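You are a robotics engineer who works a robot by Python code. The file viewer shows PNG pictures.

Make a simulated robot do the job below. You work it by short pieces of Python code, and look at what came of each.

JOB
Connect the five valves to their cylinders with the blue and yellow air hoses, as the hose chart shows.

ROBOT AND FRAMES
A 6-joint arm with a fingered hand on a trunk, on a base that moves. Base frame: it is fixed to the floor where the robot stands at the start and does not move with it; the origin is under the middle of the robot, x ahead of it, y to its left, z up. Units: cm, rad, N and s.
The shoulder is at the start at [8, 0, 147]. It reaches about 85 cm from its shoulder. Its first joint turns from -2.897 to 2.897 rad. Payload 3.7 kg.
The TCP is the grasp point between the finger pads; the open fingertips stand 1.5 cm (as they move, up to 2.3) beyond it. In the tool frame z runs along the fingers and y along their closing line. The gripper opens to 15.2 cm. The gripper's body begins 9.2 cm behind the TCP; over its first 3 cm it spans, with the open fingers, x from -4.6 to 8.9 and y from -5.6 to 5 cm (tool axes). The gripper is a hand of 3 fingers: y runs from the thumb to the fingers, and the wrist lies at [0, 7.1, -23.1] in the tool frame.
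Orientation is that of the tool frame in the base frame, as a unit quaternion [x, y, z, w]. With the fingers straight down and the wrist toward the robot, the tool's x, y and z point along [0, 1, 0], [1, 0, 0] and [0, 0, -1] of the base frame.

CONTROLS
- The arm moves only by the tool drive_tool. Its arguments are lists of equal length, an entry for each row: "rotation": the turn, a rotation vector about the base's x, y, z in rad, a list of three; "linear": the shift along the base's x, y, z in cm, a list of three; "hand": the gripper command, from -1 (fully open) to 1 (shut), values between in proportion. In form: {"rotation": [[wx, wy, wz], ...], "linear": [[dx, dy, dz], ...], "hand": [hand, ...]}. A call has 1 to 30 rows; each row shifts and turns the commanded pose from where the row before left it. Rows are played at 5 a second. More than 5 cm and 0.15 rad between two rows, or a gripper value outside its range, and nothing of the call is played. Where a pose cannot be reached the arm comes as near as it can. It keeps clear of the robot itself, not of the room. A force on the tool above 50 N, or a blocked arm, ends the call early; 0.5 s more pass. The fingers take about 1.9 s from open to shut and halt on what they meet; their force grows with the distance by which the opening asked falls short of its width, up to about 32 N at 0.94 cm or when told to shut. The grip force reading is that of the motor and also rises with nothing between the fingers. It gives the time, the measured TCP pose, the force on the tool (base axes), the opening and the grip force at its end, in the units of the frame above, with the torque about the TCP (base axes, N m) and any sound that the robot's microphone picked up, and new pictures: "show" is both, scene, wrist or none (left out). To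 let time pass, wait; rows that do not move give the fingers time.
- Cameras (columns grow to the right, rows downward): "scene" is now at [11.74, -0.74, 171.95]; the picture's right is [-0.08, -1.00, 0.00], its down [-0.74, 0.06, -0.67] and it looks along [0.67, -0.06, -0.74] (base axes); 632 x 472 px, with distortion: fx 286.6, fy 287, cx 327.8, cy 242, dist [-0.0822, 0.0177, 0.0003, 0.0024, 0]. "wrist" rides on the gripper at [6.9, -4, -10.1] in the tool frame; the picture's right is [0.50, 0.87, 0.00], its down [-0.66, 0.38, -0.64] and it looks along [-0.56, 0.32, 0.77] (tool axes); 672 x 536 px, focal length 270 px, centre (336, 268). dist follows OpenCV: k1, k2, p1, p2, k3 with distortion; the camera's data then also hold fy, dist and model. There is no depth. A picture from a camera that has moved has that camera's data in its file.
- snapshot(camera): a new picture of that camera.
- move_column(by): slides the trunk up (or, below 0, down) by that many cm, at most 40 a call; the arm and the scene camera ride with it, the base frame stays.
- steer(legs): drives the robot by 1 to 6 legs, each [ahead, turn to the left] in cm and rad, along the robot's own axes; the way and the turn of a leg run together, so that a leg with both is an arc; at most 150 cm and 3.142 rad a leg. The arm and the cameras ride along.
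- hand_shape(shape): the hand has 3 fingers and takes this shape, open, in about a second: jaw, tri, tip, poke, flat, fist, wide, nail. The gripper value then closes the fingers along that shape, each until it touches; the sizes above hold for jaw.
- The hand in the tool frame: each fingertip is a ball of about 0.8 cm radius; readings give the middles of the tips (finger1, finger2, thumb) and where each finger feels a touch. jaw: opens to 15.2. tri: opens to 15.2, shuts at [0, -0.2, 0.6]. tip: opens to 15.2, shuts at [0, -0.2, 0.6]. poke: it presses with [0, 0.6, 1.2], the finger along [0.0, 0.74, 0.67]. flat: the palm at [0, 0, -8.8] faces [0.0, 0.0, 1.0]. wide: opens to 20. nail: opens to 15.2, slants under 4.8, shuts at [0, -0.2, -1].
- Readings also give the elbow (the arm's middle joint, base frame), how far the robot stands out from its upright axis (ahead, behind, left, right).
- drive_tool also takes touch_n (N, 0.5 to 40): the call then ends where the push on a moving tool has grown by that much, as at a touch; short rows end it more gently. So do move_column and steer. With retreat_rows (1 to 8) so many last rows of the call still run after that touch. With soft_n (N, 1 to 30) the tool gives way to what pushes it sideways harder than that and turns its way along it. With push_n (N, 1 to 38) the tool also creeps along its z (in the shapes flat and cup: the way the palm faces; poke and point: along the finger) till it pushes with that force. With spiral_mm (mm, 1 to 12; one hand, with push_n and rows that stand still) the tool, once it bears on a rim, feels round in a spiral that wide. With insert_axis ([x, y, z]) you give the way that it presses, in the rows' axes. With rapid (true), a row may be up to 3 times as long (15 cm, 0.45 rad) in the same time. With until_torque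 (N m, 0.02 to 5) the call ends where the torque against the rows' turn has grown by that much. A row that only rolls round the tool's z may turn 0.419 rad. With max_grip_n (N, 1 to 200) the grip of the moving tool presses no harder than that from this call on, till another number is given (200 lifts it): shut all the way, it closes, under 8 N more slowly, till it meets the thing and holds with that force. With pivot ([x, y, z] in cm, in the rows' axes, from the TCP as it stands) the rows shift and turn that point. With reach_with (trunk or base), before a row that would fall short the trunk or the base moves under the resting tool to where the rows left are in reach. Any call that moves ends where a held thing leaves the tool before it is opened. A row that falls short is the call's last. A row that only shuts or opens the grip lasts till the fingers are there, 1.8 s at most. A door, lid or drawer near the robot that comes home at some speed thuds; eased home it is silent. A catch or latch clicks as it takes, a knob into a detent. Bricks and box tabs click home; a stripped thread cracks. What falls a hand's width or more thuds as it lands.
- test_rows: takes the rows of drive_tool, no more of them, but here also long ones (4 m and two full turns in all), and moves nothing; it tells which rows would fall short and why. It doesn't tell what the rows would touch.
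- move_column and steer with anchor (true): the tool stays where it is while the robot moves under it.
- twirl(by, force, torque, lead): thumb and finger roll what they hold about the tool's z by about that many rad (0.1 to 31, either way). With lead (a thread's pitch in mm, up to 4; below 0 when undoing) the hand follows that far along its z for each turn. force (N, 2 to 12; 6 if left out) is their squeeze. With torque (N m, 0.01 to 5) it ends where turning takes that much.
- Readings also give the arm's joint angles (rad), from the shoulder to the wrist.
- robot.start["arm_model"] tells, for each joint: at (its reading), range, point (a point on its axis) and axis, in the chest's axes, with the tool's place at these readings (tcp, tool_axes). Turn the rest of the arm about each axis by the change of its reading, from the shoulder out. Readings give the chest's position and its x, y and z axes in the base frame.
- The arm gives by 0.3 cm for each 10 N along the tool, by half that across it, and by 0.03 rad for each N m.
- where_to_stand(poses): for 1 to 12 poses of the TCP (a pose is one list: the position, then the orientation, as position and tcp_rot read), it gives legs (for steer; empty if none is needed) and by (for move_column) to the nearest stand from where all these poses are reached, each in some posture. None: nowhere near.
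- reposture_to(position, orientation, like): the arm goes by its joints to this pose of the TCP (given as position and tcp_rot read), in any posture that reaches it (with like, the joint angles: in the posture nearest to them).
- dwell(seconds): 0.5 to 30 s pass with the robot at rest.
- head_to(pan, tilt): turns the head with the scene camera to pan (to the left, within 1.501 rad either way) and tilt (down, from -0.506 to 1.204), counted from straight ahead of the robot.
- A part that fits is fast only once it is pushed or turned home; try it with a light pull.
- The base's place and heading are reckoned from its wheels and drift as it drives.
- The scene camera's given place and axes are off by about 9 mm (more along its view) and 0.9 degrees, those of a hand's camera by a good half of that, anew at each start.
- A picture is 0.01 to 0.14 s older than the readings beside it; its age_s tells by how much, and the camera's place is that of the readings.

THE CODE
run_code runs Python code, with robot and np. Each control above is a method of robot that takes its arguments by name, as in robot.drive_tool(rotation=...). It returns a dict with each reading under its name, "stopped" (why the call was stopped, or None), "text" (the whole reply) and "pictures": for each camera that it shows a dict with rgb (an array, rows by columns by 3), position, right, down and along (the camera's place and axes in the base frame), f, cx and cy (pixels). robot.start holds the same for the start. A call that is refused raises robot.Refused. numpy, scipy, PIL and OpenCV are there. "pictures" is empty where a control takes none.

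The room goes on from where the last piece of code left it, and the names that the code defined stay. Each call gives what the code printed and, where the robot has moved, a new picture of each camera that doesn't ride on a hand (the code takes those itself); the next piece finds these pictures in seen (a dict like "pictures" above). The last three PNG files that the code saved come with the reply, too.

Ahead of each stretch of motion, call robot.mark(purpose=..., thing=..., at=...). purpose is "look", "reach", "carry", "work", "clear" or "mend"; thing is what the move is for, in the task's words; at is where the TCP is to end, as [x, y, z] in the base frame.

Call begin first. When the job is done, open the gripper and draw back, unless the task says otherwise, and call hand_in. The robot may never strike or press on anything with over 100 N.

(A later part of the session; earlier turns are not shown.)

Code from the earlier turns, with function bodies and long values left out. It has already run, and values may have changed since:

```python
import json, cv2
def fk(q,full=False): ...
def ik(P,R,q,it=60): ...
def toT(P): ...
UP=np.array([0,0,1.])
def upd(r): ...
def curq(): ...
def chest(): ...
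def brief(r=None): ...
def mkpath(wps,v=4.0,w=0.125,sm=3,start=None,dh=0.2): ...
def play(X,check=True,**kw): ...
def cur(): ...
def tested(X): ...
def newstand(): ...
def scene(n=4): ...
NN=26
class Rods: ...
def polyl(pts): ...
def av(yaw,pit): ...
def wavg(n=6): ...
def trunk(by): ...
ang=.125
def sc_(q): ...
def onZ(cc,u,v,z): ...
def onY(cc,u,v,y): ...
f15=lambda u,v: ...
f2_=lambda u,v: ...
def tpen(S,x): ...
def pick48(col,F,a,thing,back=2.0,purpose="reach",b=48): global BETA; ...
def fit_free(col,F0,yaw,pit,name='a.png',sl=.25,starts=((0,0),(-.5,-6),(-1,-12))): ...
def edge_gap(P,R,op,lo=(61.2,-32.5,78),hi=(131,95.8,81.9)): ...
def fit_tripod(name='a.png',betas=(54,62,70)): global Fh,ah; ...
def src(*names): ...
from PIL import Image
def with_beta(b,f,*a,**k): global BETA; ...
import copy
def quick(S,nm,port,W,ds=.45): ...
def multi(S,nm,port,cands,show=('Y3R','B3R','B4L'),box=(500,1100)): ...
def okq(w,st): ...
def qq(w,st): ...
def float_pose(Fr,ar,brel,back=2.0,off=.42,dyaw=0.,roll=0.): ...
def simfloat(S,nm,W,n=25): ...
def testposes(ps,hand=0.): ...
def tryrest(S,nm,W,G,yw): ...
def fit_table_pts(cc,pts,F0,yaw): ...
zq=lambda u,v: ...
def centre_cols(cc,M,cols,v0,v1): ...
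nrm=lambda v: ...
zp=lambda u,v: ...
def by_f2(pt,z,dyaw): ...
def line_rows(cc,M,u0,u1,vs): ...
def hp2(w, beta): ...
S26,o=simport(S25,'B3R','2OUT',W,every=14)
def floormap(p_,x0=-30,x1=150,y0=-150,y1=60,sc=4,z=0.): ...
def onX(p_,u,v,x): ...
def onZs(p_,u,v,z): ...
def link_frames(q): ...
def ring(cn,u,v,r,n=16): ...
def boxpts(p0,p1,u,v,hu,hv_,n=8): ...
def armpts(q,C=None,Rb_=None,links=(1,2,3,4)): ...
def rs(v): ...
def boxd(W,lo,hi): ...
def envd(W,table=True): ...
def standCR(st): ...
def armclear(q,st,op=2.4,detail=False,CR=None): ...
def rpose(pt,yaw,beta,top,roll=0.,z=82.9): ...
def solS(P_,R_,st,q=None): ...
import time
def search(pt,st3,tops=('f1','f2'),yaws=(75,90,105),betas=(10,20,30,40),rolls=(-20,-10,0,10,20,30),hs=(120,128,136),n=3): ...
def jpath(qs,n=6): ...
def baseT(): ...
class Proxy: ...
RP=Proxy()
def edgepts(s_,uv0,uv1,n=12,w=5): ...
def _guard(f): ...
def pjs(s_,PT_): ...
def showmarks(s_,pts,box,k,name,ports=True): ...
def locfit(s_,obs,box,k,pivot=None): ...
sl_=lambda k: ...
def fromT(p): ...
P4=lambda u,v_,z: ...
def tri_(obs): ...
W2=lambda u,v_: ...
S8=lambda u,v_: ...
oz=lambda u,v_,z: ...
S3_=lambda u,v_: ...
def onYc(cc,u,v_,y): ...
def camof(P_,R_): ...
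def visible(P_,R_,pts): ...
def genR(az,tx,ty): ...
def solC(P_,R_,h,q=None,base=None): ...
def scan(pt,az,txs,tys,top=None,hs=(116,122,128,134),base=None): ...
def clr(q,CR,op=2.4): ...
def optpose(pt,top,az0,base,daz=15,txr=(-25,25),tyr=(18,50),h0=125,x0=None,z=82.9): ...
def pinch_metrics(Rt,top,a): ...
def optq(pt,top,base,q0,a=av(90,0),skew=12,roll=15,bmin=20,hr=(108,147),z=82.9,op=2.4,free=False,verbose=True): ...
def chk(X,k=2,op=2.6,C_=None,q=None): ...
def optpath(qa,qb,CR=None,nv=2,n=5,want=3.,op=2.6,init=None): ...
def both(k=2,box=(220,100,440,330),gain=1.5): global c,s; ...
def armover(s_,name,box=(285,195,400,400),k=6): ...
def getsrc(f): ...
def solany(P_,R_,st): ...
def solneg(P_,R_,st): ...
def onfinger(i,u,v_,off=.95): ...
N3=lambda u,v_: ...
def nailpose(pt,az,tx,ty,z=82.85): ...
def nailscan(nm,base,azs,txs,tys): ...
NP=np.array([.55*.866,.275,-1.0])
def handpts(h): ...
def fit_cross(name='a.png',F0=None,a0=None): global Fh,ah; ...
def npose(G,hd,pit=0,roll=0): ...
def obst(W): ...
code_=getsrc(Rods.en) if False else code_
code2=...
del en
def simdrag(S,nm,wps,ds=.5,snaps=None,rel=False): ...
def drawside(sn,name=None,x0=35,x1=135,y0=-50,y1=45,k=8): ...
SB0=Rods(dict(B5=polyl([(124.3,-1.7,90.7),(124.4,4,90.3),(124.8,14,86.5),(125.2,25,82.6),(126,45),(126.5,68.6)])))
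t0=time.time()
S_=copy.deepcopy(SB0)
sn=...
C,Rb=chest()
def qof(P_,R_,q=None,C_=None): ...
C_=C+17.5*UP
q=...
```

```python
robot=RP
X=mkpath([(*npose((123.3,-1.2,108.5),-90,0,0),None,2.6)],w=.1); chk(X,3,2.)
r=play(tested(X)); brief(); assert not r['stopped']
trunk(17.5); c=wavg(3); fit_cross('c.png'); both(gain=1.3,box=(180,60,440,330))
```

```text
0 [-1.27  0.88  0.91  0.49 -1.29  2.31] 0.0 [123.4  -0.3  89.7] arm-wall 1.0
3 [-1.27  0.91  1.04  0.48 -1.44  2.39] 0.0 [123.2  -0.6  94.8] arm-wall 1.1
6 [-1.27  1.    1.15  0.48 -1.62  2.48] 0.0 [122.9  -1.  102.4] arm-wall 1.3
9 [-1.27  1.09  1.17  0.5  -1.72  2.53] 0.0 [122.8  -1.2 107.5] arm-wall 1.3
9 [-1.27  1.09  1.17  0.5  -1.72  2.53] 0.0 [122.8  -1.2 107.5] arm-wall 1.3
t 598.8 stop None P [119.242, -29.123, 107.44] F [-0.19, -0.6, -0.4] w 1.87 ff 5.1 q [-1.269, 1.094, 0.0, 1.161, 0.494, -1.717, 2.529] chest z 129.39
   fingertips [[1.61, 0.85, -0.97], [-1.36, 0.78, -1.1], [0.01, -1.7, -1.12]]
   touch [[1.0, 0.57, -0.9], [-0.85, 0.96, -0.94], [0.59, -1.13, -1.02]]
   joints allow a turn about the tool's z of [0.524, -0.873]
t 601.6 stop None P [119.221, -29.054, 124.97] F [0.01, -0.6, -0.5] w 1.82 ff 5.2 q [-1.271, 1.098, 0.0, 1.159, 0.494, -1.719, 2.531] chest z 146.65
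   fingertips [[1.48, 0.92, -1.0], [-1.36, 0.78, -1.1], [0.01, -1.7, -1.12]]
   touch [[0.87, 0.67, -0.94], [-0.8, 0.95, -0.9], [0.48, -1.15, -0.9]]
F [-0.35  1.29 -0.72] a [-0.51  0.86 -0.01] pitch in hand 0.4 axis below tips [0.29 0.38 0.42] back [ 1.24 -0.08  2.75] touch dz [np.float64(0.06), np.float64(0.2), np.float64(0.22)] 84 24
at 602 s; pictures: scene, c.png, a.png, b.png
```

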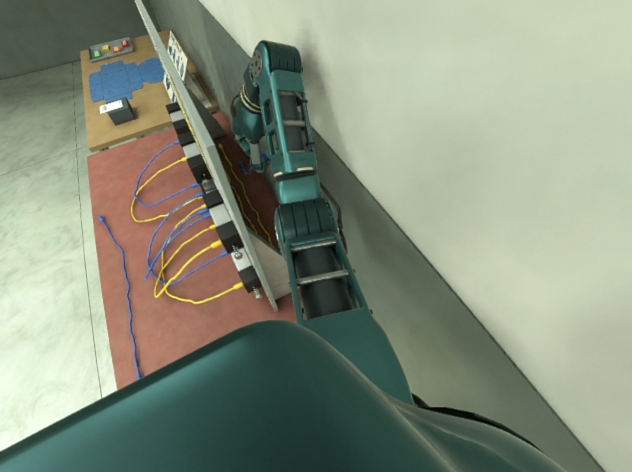

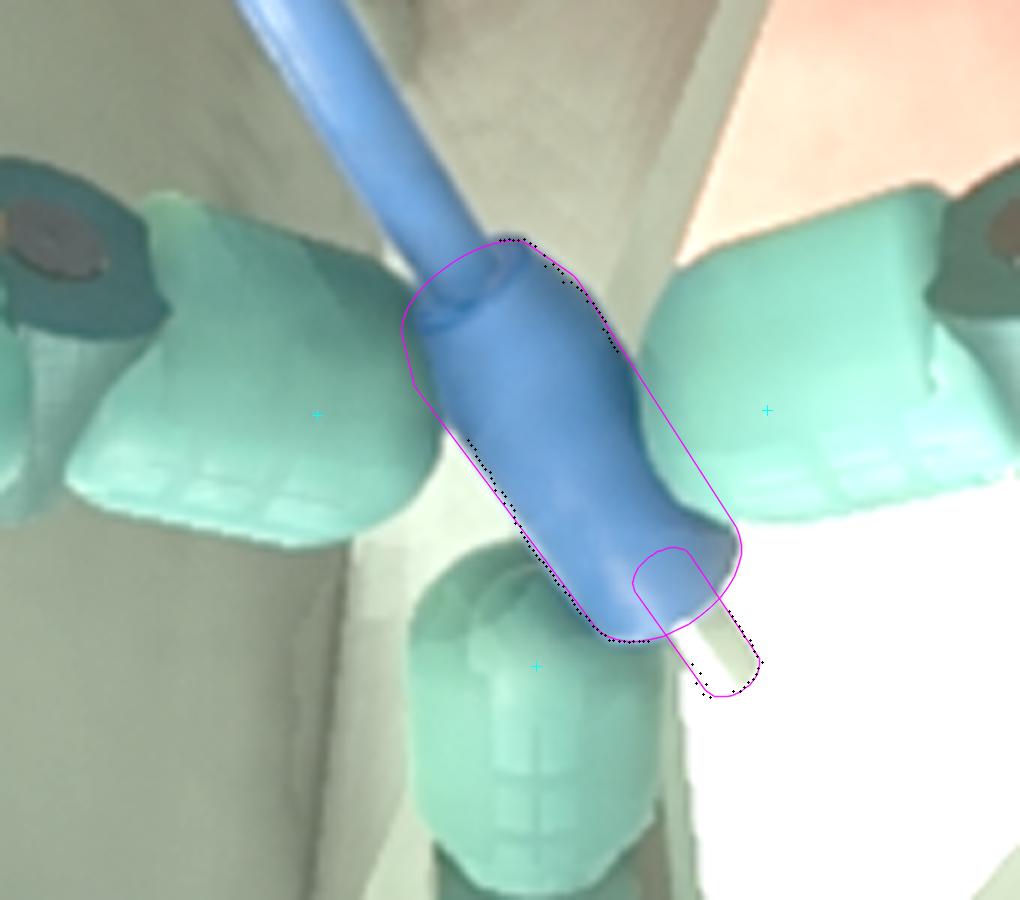

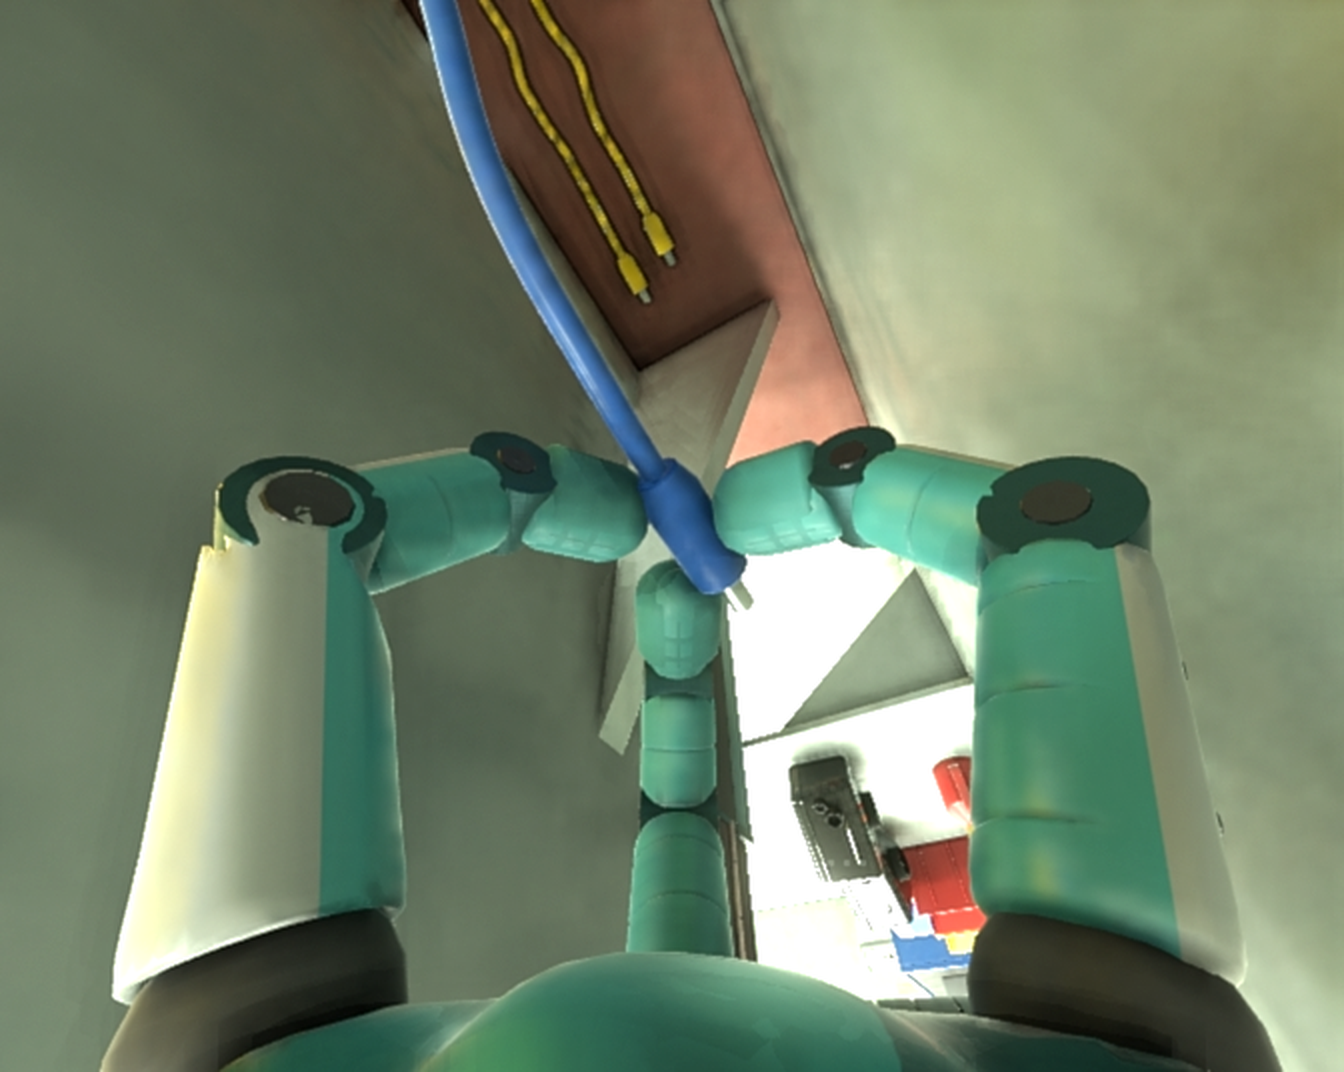

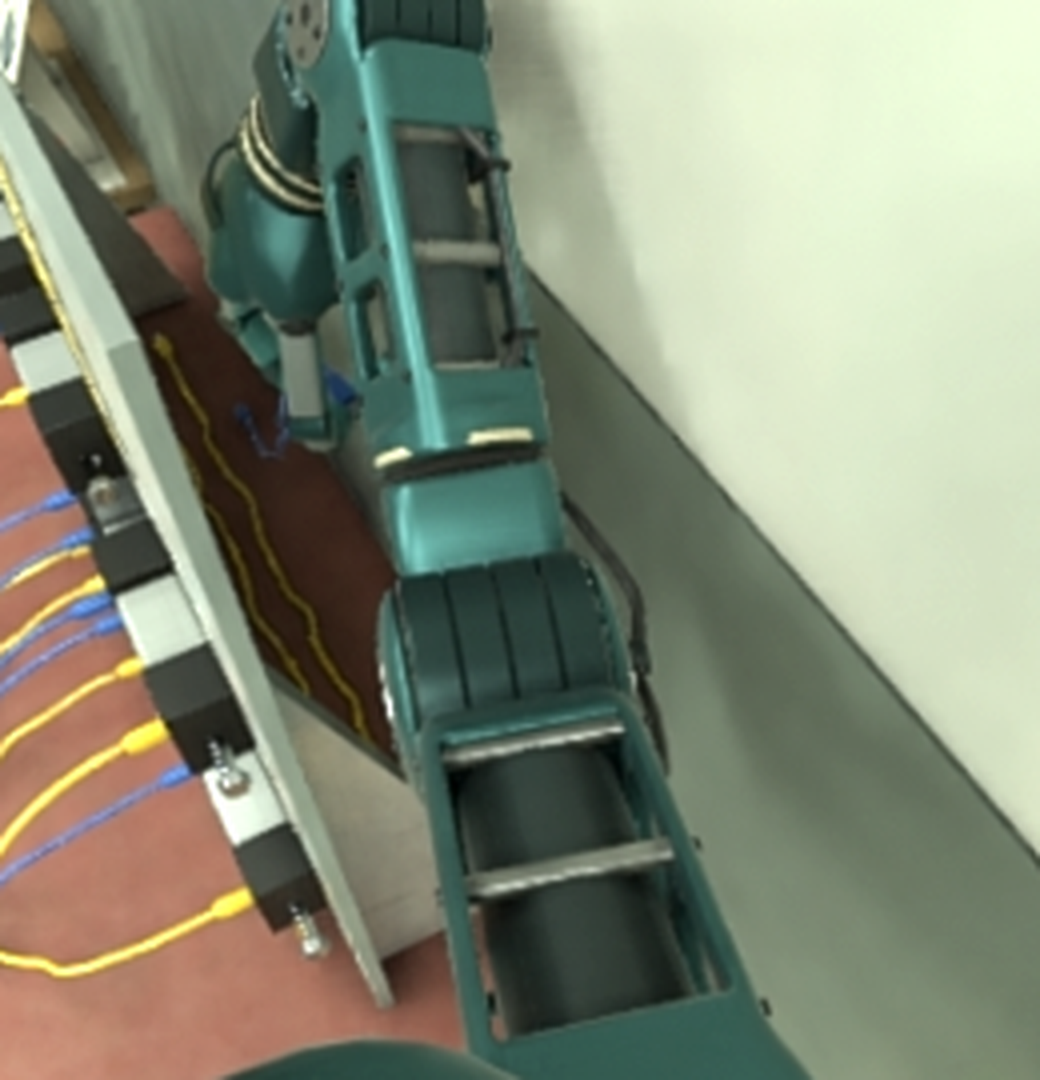

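```python
robot=RP
C,Rb=chest()
EXIT=[((123.3,-10,125),-90,-6,0),((123.3,-17,120),-92,-10,0),((122.3,-24,114.5),-100,-11,0),((120,-30,109),-118,-8,0)]
X=mkpath([(*npose(*w),None,2.6) for w in EXIT],w=.11); qs=chk(X,2,2.); qtow=qs[-1]
def legpath(b,legs,n=4):
    x,y,h=b; h=np.radians(h); out=[]
    for L_,t_ in legs:
        for i in range(n*5):
            x+=L_/n/5*np.cos(h+t_/n/10); y+=L_/n/5*np.sin(h+t_/n/10); h+=t_/n/5
            if i%5==4: out.append((x,y,np.degrees(h)))
    return np.array(out)
LEGS=[[-6,0],[-17.6,.275],[-12,-.28],[-9,0]]; bp=legpath(baseT(),LEGS); Wd=[]
for b in bp:
    CR=standCR((*b,C[2])); P_,R_=fk(qtow); G=toT(CR[0]+CR[1]@(P_+R_@NP)); Wd.append((*G,-118+b[2],-8)); o=clr(qtow,CR,2.); k=min(o,key=o.get); print(b.round(1),G.round(1),k,round(o[k],1))
S_=copy.deepcopy(SB0); sn=simdrag(S_,'B5L',[(123.3,-1.2,126,-90,0)]+[(*w[0],w[1],w[2]) for w in EXIT]+Wd); drawside(sn,'a.png'); SB1=S_; print(S_.x[-1])
```

```text
0 [-1.27  1.1   1.16  0.49 -1.72  2.53] 0.0 [122.7  -1.2 125. ] arm-wall 1.4
2 [-1.25  1.    1.36  0.52 -1.8   2.57] 0.0 [122.7  -3.6 124.7] arm-wall 1.4
4 [-1.21  0.85  1.69  0.58 -1.9   2.62] 0.0 [122.7  -8.5 124. ] arm-wall 1.4
6 [-1.17  0.7   1.93  0.62 -1.94  2.65] 0.0 [122.8 -12.8 121.9] arm-wall 1.6
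8 [-1.12  0.54  2.11  0.64 -1.93  2.65] 0.0 [122.7 -16.8 119. ] hand-wall 1.8
10 [-1.1   0.38  2.26  0.61 -1.89  2.65] 0.0 [122.2 -20.6 116. ] hand-wall 2.4
12 [-1.09  0.21  2.38  0.52 -1.82  2.67] 0.0 [121.5 -24.4 112.9] hand-wall 2.8
14 [-1.14  0.03  2.46  0.35 -1.71  2.76] 0.0 [120.2 -27.9 109.6] hand-wall 3.2
16 [-1.18 -0.05  2.49  0.25 -1.64  2.82] 0.0 [119.6 -29.6 108. ] hand-wall 3.5
16 [-1.18 -0.05  2.49  0.25 -1.64  2.82] 0.0 [119.6 -29.6 108. ] hand-wall 3.5
[100.8 -59.6   0.1] [118.5 -30.2 109. ] hand-wall 5.0
[ 99.3 -59.6   0.1] [117.  -30.2 109. ] hand-board 5.8
[ 97.8 -59.6   0.1] [115.5 -30.2 109. ] hand-board 5.1
[ 96.3 -59.6   0.1] [114.  -30.2 109. ] hand-board 4.8
[ 91.9 -59.7   4.1] [107.6 -29.3 109. ] hand-board 4.8
[ 87.5 -60.2   8. ] [101.1 -28.7 109. ] hand-board 5.5
[ 83.2 -61.   11.9] [ 94.6 -28.6 109. ] hand-cyl 10.3
[ 78.9 -62.   15.9] [ 88. -29. 109.] hand-cyl 13.6
[ 76.  -62.7  11.9] [ 87.4 -30.4 109. ] hand-cyl 14.8
[ 73.1 -63.2   7.9] [ 86.7 -31.8 109. ] hand-cyl 16.1
[ 70.1 -63.5   3.9] [ 85.9 -33.1 109. ] hand-cyl 17.6
[ 67.1 -63.6  -0.2] [ 85.  -34.4 109. ] hand-cyl 19.1
[ 64.8 -63.6  -0.2] [ 82.7 -34.4 109. ] hand-cyl 20.5
[ 62.6 -63.6  -0.2] [ 80.5 -34.4 109. ] hand-cyl 22.0
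[ 60.3 -63.6  -0.2] [ 78.2 -34.4 109. ] hand-cyl 23.6
[ 58.1 -63.6  -0.2] [ 76.  -34.4 109. ] hand-cyl 25.3
max load [318. 179. 107. 605. 700.]
[131.19  -6.51  82.53]
at 602 s; pictures: a.png
```

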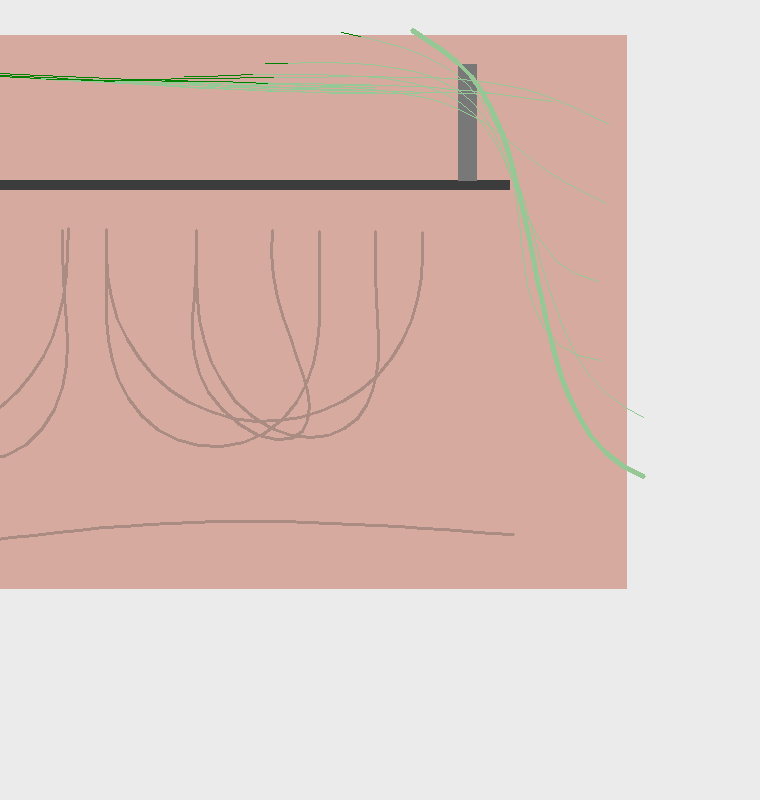

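```python
robot=RP
LEGS=[[-6,0],[-17.6,.275],[-12,-.28]]; bp=legpath(baseT(),LEGS,2)
EXIT=[((123.3,-10,125),-90,-6,0),((123.3,-17,120),-92,-10,0),((122,-26,114),-100,-11,0)]
P_,R_=npose(*EXIT[-1]); q=qs[-1]
def ikS(P_,R_,st,q):
    CR=standCR(st); q_,e=ik(CR[1].T@(P_-CR[0]),CR[1].T@R_,q); o=clr(q_,CR,2.); k=min(o,key=o.get); return q_,round(e,1),k,round(o[k],1)
for b in bp:
    q,e,k,d=ikS(P_,R_,(*b,C[2]),q); print(b.round(1),q.round(2),e,k,d)
bE=bp[-1]
LIFT=[((121,-30,124),-122,-8,0),((119,-34,134),-140,-8,0),((117,-35,139),-150,-10,0),((112,-33,134),-152,-8,0),((106,-31,127),-150,-8,0)]
for w in LIFT:
    q,e,k,d=ikS(*npose(*w),(*bE,C[2]),q); print(w,q.round(2),e,k,d)
LAY=[((66,-29,112),-145,-5,0),((58,-28,95),-136,-3,0),((52,-28,81),-128,-12,0)]
for w in LAY:
    q,e,k,d=ikS(*npose(*w),(bE[0]-32,*bE[1:],C[2]),q); print(w,q.round(2),e,k,d)
w5=lambda L_:[(*w[0],w[1],w[2]) for w in L_]
S_=copy.deepcopy(SB0); sn=simdrag(S_,'B5L',[(123.3,-1.2,126,-90,0)]+w5(EXIT+LIFT)+[(74,-31,127,-150,-8)]+w5(LAY),rel=True); drawside(sn,'a.png'); print(S_.pose('B5L')[0],ang(S_.pose('B5L')[1]),S_.x[-1])
```

```text
[ 99.3 -59.6   0.1] [-0.96  0.22  2.36  0.65 -1.86  2.58] 0.0 hand-wall 3.0
[ 96.3 -59.6   0.1] [-0.88  0.26  2.29  0.71 -1.87  2.53] 0.0 hand-wall 3.0
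[ 87.5 -60.2   8. ] [-0.54  0.39  2.06  0.82 -1.88  2.36] 0.0 hand-wall 3.0
[ 78.9 -62.   15.9] [-0.29  0.57  1.72  0.85 -1.83  2.18] 0.0 hand-wall 3.0
[ 73.1 -63.2   7.9] [-0.41  0.73  1.41  0.84 -1.73  2.05] 0.0 hand-wall 3.0
[ 67.1 -63.6  -0.2] [-0.52  0.93  0.99  0.83 -1.61  1.87] 0.0 hand-wall 3.0
((121, -30, 124), -122, -8, 0) [-0.51  0.92  1.46  0.66 -1.77  2.43] 0.0 hand-wall 2.3
((119, -34, 134), -140, -8, 0) [-0.51  1.03  1.71  0.5  -1.99  2.79] 0.0 hand-wall 3.7
((117, -35, 139), -150, -10, 0) [-0.55  1.11  1.83  0.37 -2.01  2.93] 3.1 hand-wall 5.3
((112, -33, 134), -152, -8, 0) [-0.67  0.96  1.99  0.24 -2.01  2.99] 4.1 hand-board 7.1
((106, -31, 127), -150, -8, 0) [-0.81  0.73  2.16  0.14 -2.01  3.  ] 1.9 hand-board 5.5
((66, -29, 112), -145, -5, 0) [-0.99  0.31  2.15  0.07 -1.69  3.  ] 0.4 hand-cyl 32.1
((58, -28, 95), -136, -3, 0) [-1.18  0.04  1.82  0.06 -1.12  3.  ] 0.3 cam-table 21.3
((52, -28, 81), -128, -12, 0) [-1.39 -0.04  1.32 -0.1  -0.39  3.  ] 2.8 cam-table 8.9
max load [413.  92. 157. 733. 376.]
[ 49.9  -22.37  76.51] [-175.52  -26.98] [119.95 -19.06  82.56]
at 602 s; pictures: a.png
```

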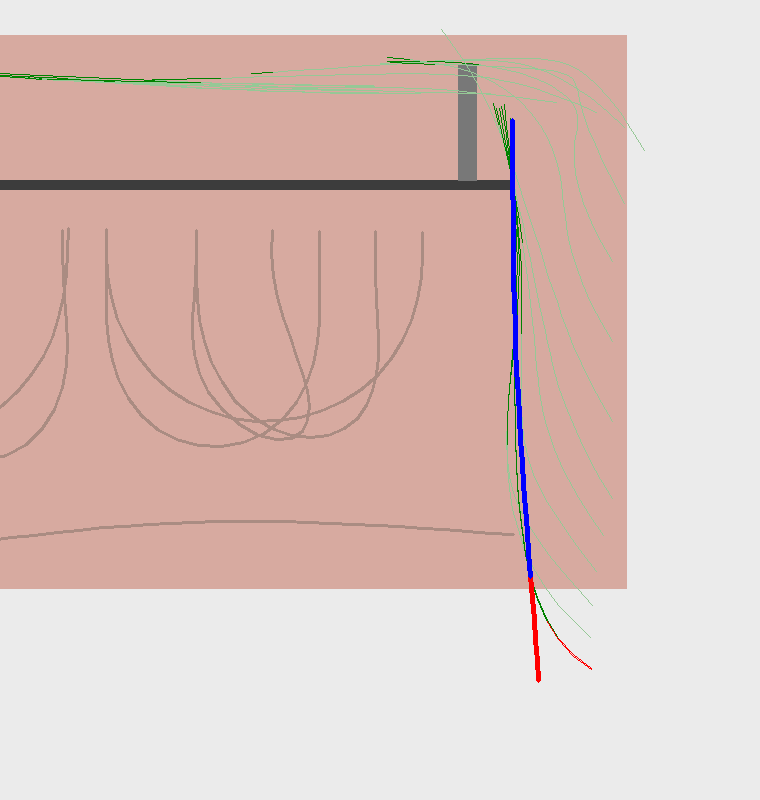

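```python
robot=RP
SB1=copy.deepcopy(SB0); simdrag(SB1,'B5L',[(123.3,-1.2,126,-90,0)]+w5(EXIT))
LIFT=[((121,-32,124),-122,-8,0),((119,-40,133),-140,-10,0),((118,-47,135),-150,-12,0),((112,-44,131),-155,-10,0),((106,-35,125),-148,-8,0)]
q=np.array([-.52,.93,.99,.83,-1.61,1.87])
for w in LIFT:
    q,e,k,d=ikS(*npose(*w),(*bE,C[2]),q); print(w,q.round(2),e,k,d)
S_=copy.deepcopy(SB1); sn=[]
for w in w5(LIFT)+[(74,-35,125,-148,-8)]:
    sn+=simdrag(S_,'B5L',[w]); print(S_.x[-1].round(1))
LAY=[((66,-32,112),-140,-5,0),((58,-31,103),-132,-3,0),((52,-31,96),-124,-10,0)]
for w in LAY:
    q,e,k,d=ikS(*npose(*w),(bE[0]-32,*bE[1:],C[2]),q); print(w,q.round(2),e,k,d)
sn+=simdrag(S_,'B5L',w5(LAY)+[(52,-31,81,-124,-10)],rel=True); drawside(sn,'a.png'); print(S_.pose('B5L')[0],ang(S_.pose('B5L')[1]),S_.x[-1])
```

```text
max load [ 32.   3.  70. 606.  38.]
((121, -32, 124), -122, -8, 0) [-0.48  0.89  1.51  0.68 -1.81  2.43] 0.0 hand-wall 2.3
((119, -40, 133), -140, -10, 0) [-0.38  0.95  1.88  0.63 -2.01  2.79] 1.4 hand-wall 3.6
((118, -47, 135), -150, -12, 0) [-0.24  0.96  2.08  0.66 -2.01  2.92] 5.2 hand-wall 4.4
((112, -44, 131), -155, -10, 0) [-0.41  0.83  2.3   0.46 -2.01  3.  ] 8.4 hand-wall 10.0
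((106, -35, 125), -148, -8, 0) [-0.71  0.64  2.27  0.26 -2.01  2.97] 2.8 hand-board 8.9
max load [  9.  10.  71. 628. 116.]
[125.3  19.3  82.5]
max load [  5.  11.  74. 694. 135.]
[126.6   1.1  82.5]
max load [ 10.  11.  73. 716. 142.]
[127.5 -10.   82.5]
max load [ 11.   8.  70. 698. 119.]
[127.5 -10.4  82.5]
max load [ 16.   9.  58. 632. 176.]
[128.1 -10.1  82.6]
max load [ 16.   9.  74. 621. 174.]
[122.3 -16.8  82.5]
((66, -32, 112), -140, -5, 0) [-0.92  0.26  2.24  0.19 -1.74  2.92] 0.0 hand-cyl 33.1
((58, -31, 103), -132, -3, 0) [-1.12  0.03  2.15  0.15 -1.45  2.93] 0.0 cam-table 29.3
((52, -31, 96), -124, -10, 0) [-1.32 -0.18  2.04  0.09 -1.02  2.91] 0.0 cam-table 23.0
max load [ 30.  24.  68. 610. 298.]
[ 48.31 -20.03  72.88] [-178.9   -38.33] [116.79 -19.25  82.56]
at 602 s; pictures: a.png
```

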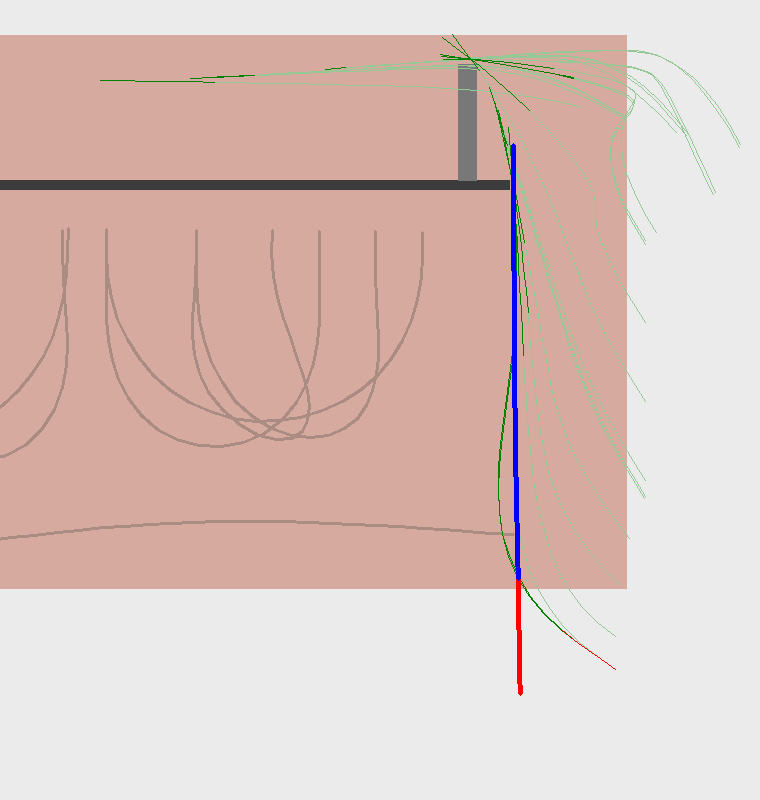

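```python
robot=RP
LIFT=[((121,-32,124),-122,-8,0),((118.5,-40,132),-138,-18,0),((118,-48,133),-143,-25,0),((113,-45,128),-145,-23,0),((106,-37,122),-143,-12,0)]
q=np.array([-.52,.93,.99,.83,-1.61,1.87])
for w in LIFT:
    q,e,k,d=ikS(*npose(*w),(*bE,C[2]),q); print(w,q.round(2),e,k,d)
X=mkpath([(*npose(*w),None,2.8) for w in EXIT],w=.11)
r=play(tested(X)); brief(); assert not r['stopped']
r=upd(robot.steer(legs=LEGS,anchor=True)); newstand(); brief(); print(baseT(),toT(cur()[0]))
c=wavg(3); fit_cross('c.png'); both(gain=1.1,box=(250,120,560,400))
```

```text
((121, -32, 124), -122, -8, 0) [-0.48  0.89  1.51  0.68 -1.81  2.43] 0.0 hand-wall 2.3
((118.5, -40, 132), -138, -18, 0) [-0.35  0.85  2.02  0.69 -1.96  2.75] 0.0 hand-wall 5.6
((118, -48, 133), -143, -25, 0) [-0.13  0.78  2.24  0.84 -1.97  2.8 ] 0.0 hand-wall 7.3
((113, -45, 128), -145, -23, 0) [-0.28  0.6   2.41  0.67 -1.98  2.82] 0.0 hand-wall 12.0
((106, -37, 122), -143, -12, 0) [-0.64  0.49  2.36  0.37 -1.99  2.87] 0.0 hand-board 12.4
t 604.8 stop None P [112.341, -52.884, 112.98] F [0.21, -0.5, -0.4] w 1.88 ff 5.1 q [-1.049, 0.185, 0.0, 2.426, 0.592, -1.852, 2.639] chest z 146.65
   fingertips [[1.51, 0.96, -1.09], [-1.36, 0.78, -1.1], [0.01, -1.7, -1.12]]
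   touch [[0.97, 0.58, -0.92], [-0.82, 0.92, -1.07], [0.42, -1.2, -1.01]]
   joints allow a turn about the tool's z of [0.349, -0.349]
t 613.8 stop None P [112.333, -53.074, 112.89] F [0.19, 0.7, -0.2] w 1.84 ff 4.8 q [-0.517, 0.918, 0.0, 1.009, 0.834, -1.613, 1.876] chest z 146.46
   fingertips [[1.47, 0.97, -1.03], [-1.36, 0.78, -1.1], [0.01, -1.7, -1.12]]
   touch [[1.0, 0.57, -0.93], [-0.79, 0.91, -0.83], [0.46, -1.23, -0.87]]
[ 66.88 -63.6   -0.73] [121.46 -26.05 113.01]
F [-0.24  1.21 -0.8 ] a [-0.49  0.87 -0.04] pitch in hand 2.4 axis below tips [0.28 0.29 0.43] back [ 1.04 -0.19  2.64] touch dz [np.float64(0.1), np.float64(0.27), np.float64(0.25)] 78 34
at 614 s; pictures: scene, c.png, a.png, b.png
```

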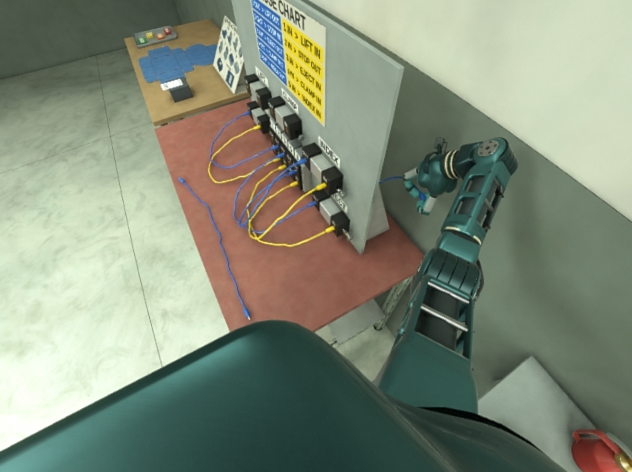

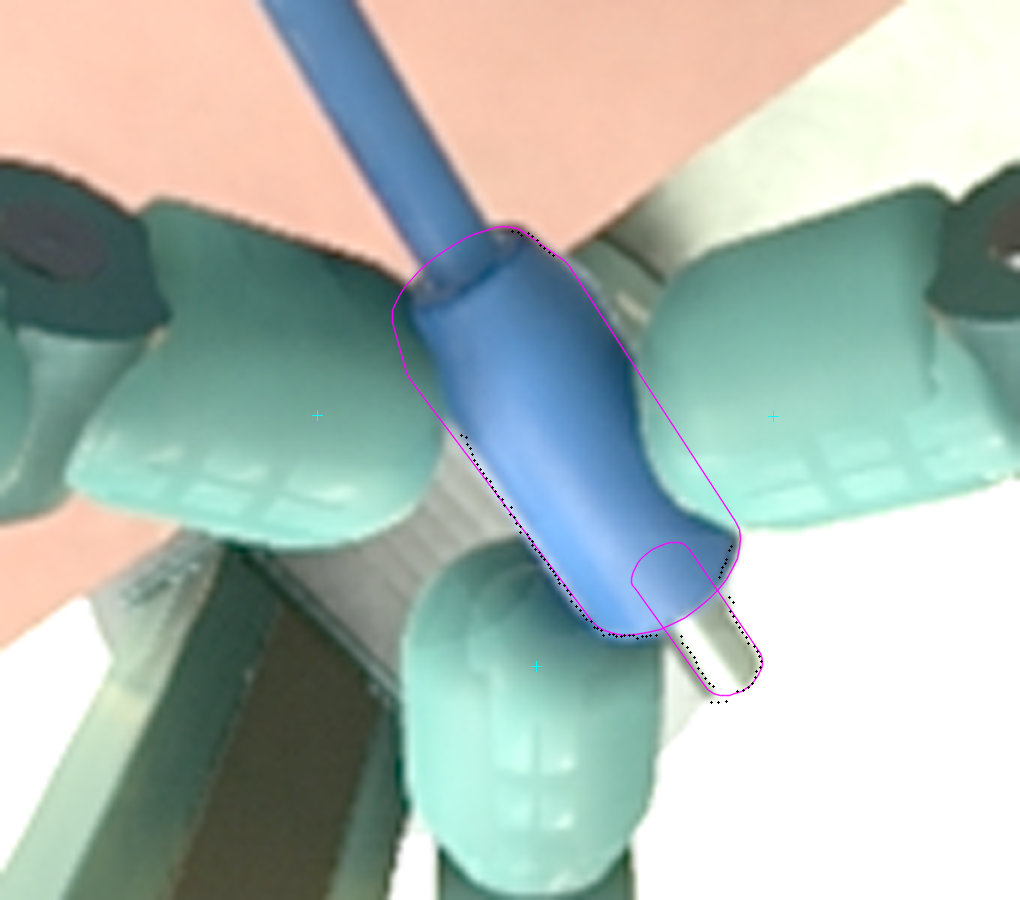

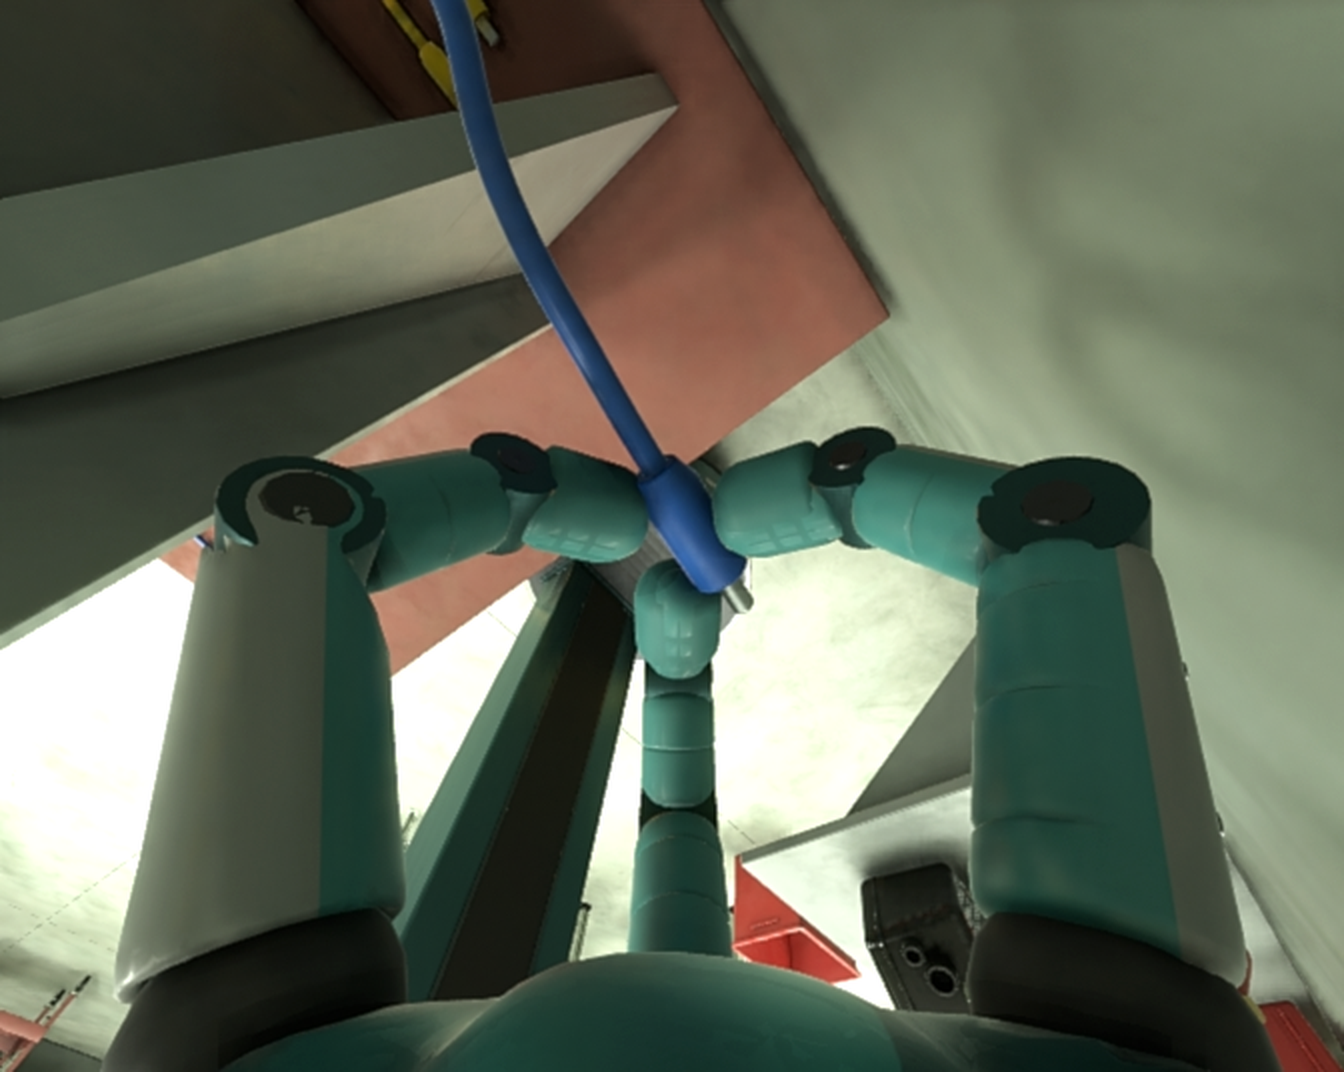

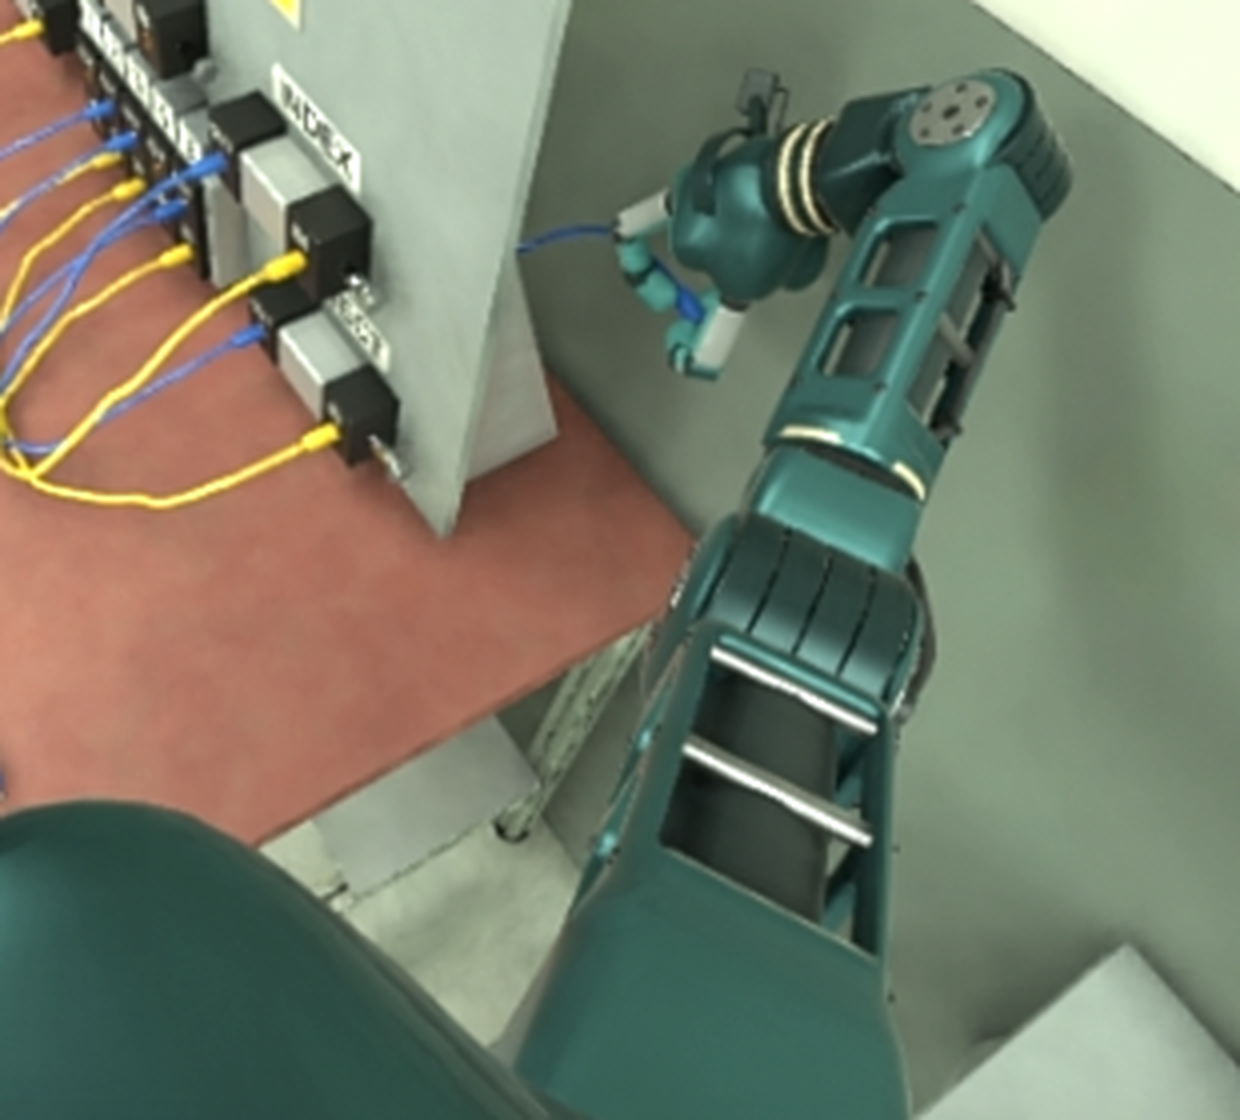

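```python
robot=RP
t1=oz(678,104,81.9); t2=oz(889,316,81.9); print('toe',t1,'corner',t2)
assert np.abs(t1[:2]-[126.9,-14.5]).max()<1.3
X=mkpath([(*npose(*w),None,3.4) for w in LIFT[:3]],w=.12); chk(X,3,2.)
r=play(tested(X)); brief(); c=wavg(2); fit_cross('c.png'); s=scene(3); Image.fromarray(s['rgb']).crop((300,60,632,400)).resize((996,1020),Image.LANCZOS).save('b.png')
Image.fromarray(c['rgb']).resize((1008,804),Image.LANCZOS).save('a.png')
```

```text
toe [126.9 -14.7  81.9] corner [130.7 -33.5  81.9]
0 [-0.52  0.92  1.01  0.84 -1.62  1.88] 0.0 [121.5 -26.  113. ] hand-wall 3.0
3 [-0.5   0.88  1.33  0.76 -1.72  2.2 ] 0.0 [121.  -29.  118.4] hand-wall 2.5
6 [-0.44  0.86  1.71  0.69 -1.86  2.55] 0.0 [119.8 -34.3 125.8] hand-wall 3.3
9 [-0.31  0.83  2.07  0.72 -1.97  2.76] 0.0 [118.3 -41.3 131. ] hand-wall 6.0
12 [-0.14  0.79  2.24  0.84 -1.97  2.8 ] 0.0 [118.  -47.3 132.1] hand-wall 7.3
12 [-0.14  0.79  2.24  0.84 -1.97  2.8 ] 0.0 [118.  -47.3 132.1] hand-wall 7.3
t 616.6 stop None P [104.075, -72.875, 132.13] F [1.3, 0.32, -1.0] w 1.86 ff 4.8 q [-0.145, 0.787, 0.0, 2.236, 0.838, -1.974, 2.805] chest z 146.46
   fingertips [[1.47, 0.97, -1.03], [-1.36, 0.78, -1.1], [0.01, -1.7, -1.12]]
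   touch [[0.92, 0.67, -0.88], [-0.76, 0.88, -1.03], [0.45, -1.23, -0.73]]
   joints allow a turn about the tool's z of [0.349, -0.175]
F [-0.3   1.28 -0.77] a [-0.5   0.86 -0.08] pitch in hand 4.6 axis below tips [0.35 0.32 0.57] back [ 1.13 -0.12  2.7 ] touch dz [np.float64(0.15), np.float64(0.07), np.float64(0.39)] 98 32
at 617 s; pictures: scene, c.png, b.png, a.png
```

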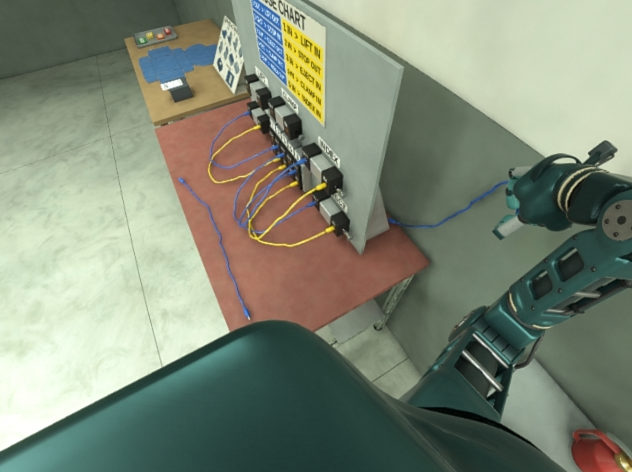

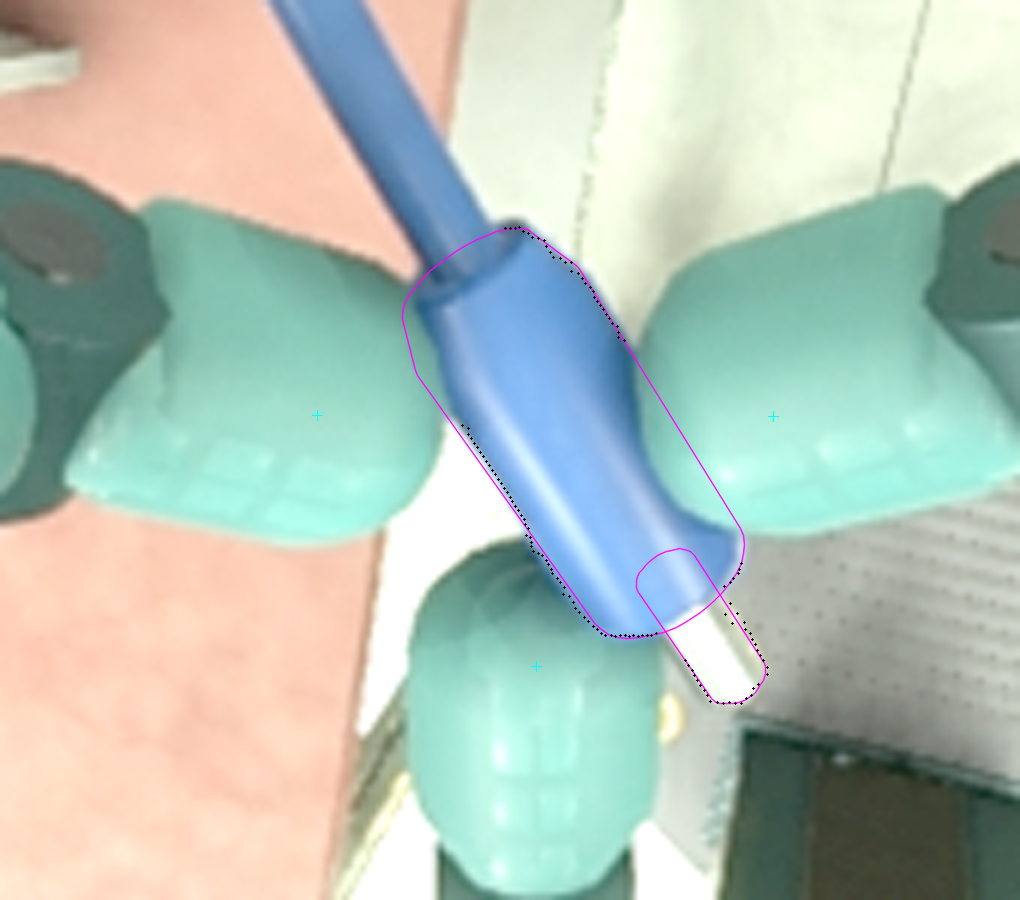

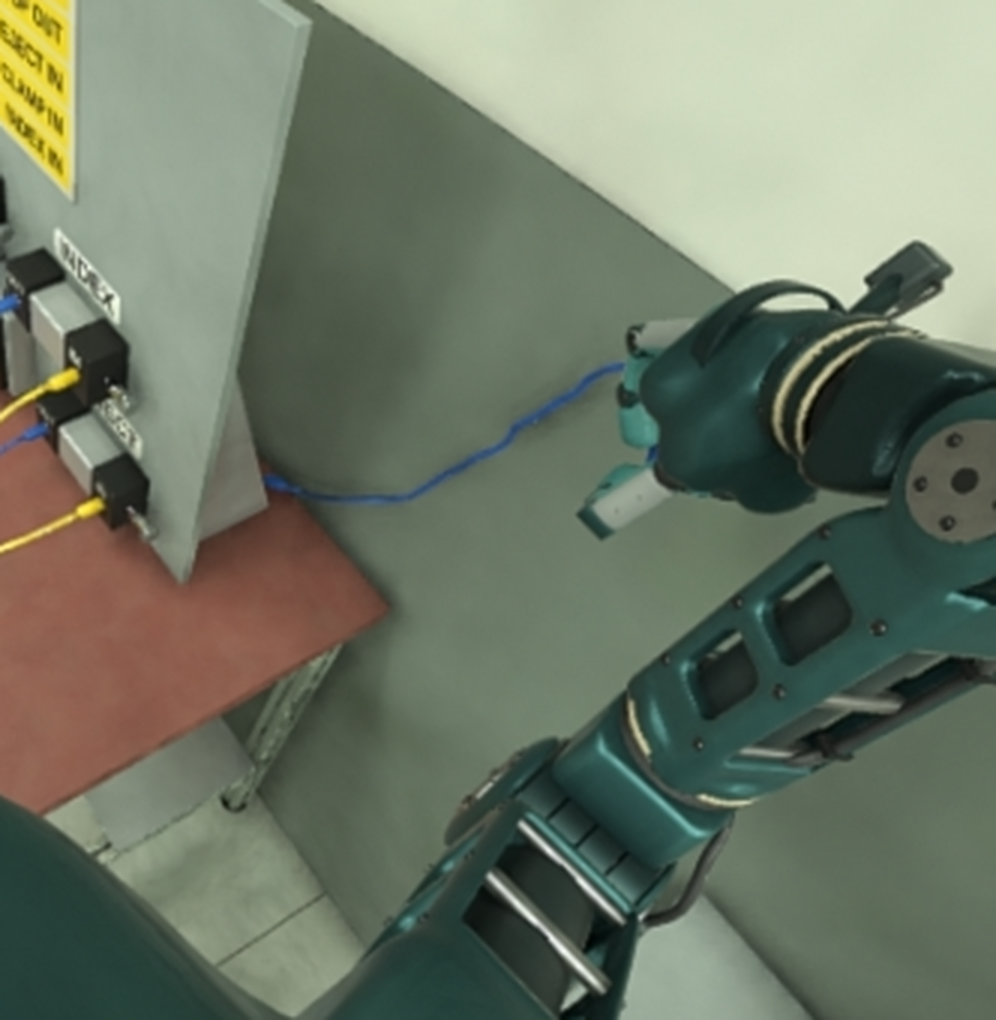

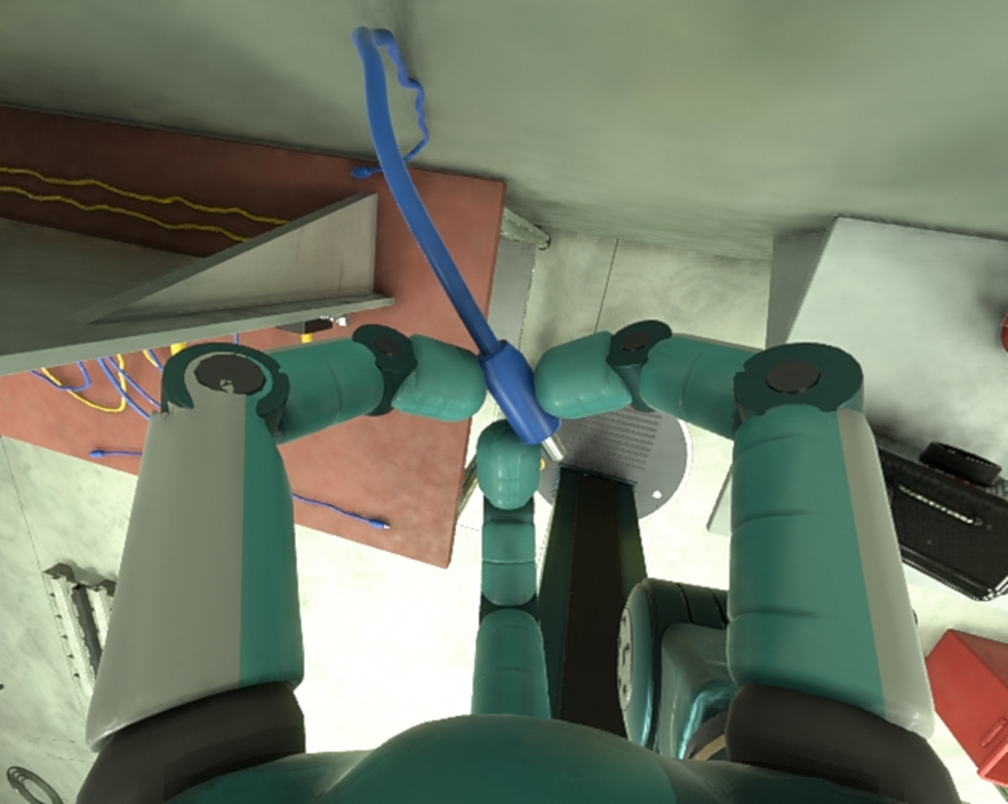

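```python
robot=RP
X=mkpath([(*npose(*w),None,3.2) for w in [((112,-47,128),-145,-24,0),((105,-38,121),-142,-12,0)]],w=.12)
r=play(tested(X)); brief(); assert not r['stopped']
r=upd(robot.steer(legs=[[-31,0]])); newstand(); brief(); print(baseT(),toT(cur()[0]))
c=wavg(2); fit_cross('c.png'); s=scene(3); Image.fromarray(s['rgb']).crop((260,100,632,400)).resize((1116,900),Image.LANCZOS).save('b.png')
Image.fromarray(c['rgb']).resize((1008,804),Image.LANCZOS).save('a.png')
```

```text
[[-0.15  0.79  2.24  0.84 -1.98  2.81  0.  ]
 [-0.16  0.76  2.27  0.83 -1.98  2.82  0.  ]
 [-0.17  0.71  2.33  0.8  -1.99  2.83  0.  ]
 [-0.22  0.64  2.41  0.76 -2.    2.84  0.  ]
 [-0.28  0.58  2.46  0.7  -2.01  2.84  0.19]
 [-0.36  0.53  2.47  0.62 -2.01  2.85  0.41]
 [-0.45  0.5   2.46  0.54 -2.01  2.85  0.4 ]
 [-0.55  0.47  2.43  0.46 -2.01  2.85  0.07]
 [-0.6   0.46  2.41  0.41 -2.    2.86  0.  ]
 [-0.63  0.45  2.4   0.39 -1.99  2.86  0.  ]]
Traceback (most recent call last):
  File "code512", line 3, in <module>
    r=play(tested(X)); brief(); assert not r['stopped']
  File "code13", line 45, in play
    if es.max()>0.3: print(np.c_[qs,es]); raise Exception('path not reachable')
                                          ^^^^^^^^^^^^^^^^^^^^^^^^^^^^^^^^^^^^^
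Exception: path not reachable
at 617 s; pictures: scene
```

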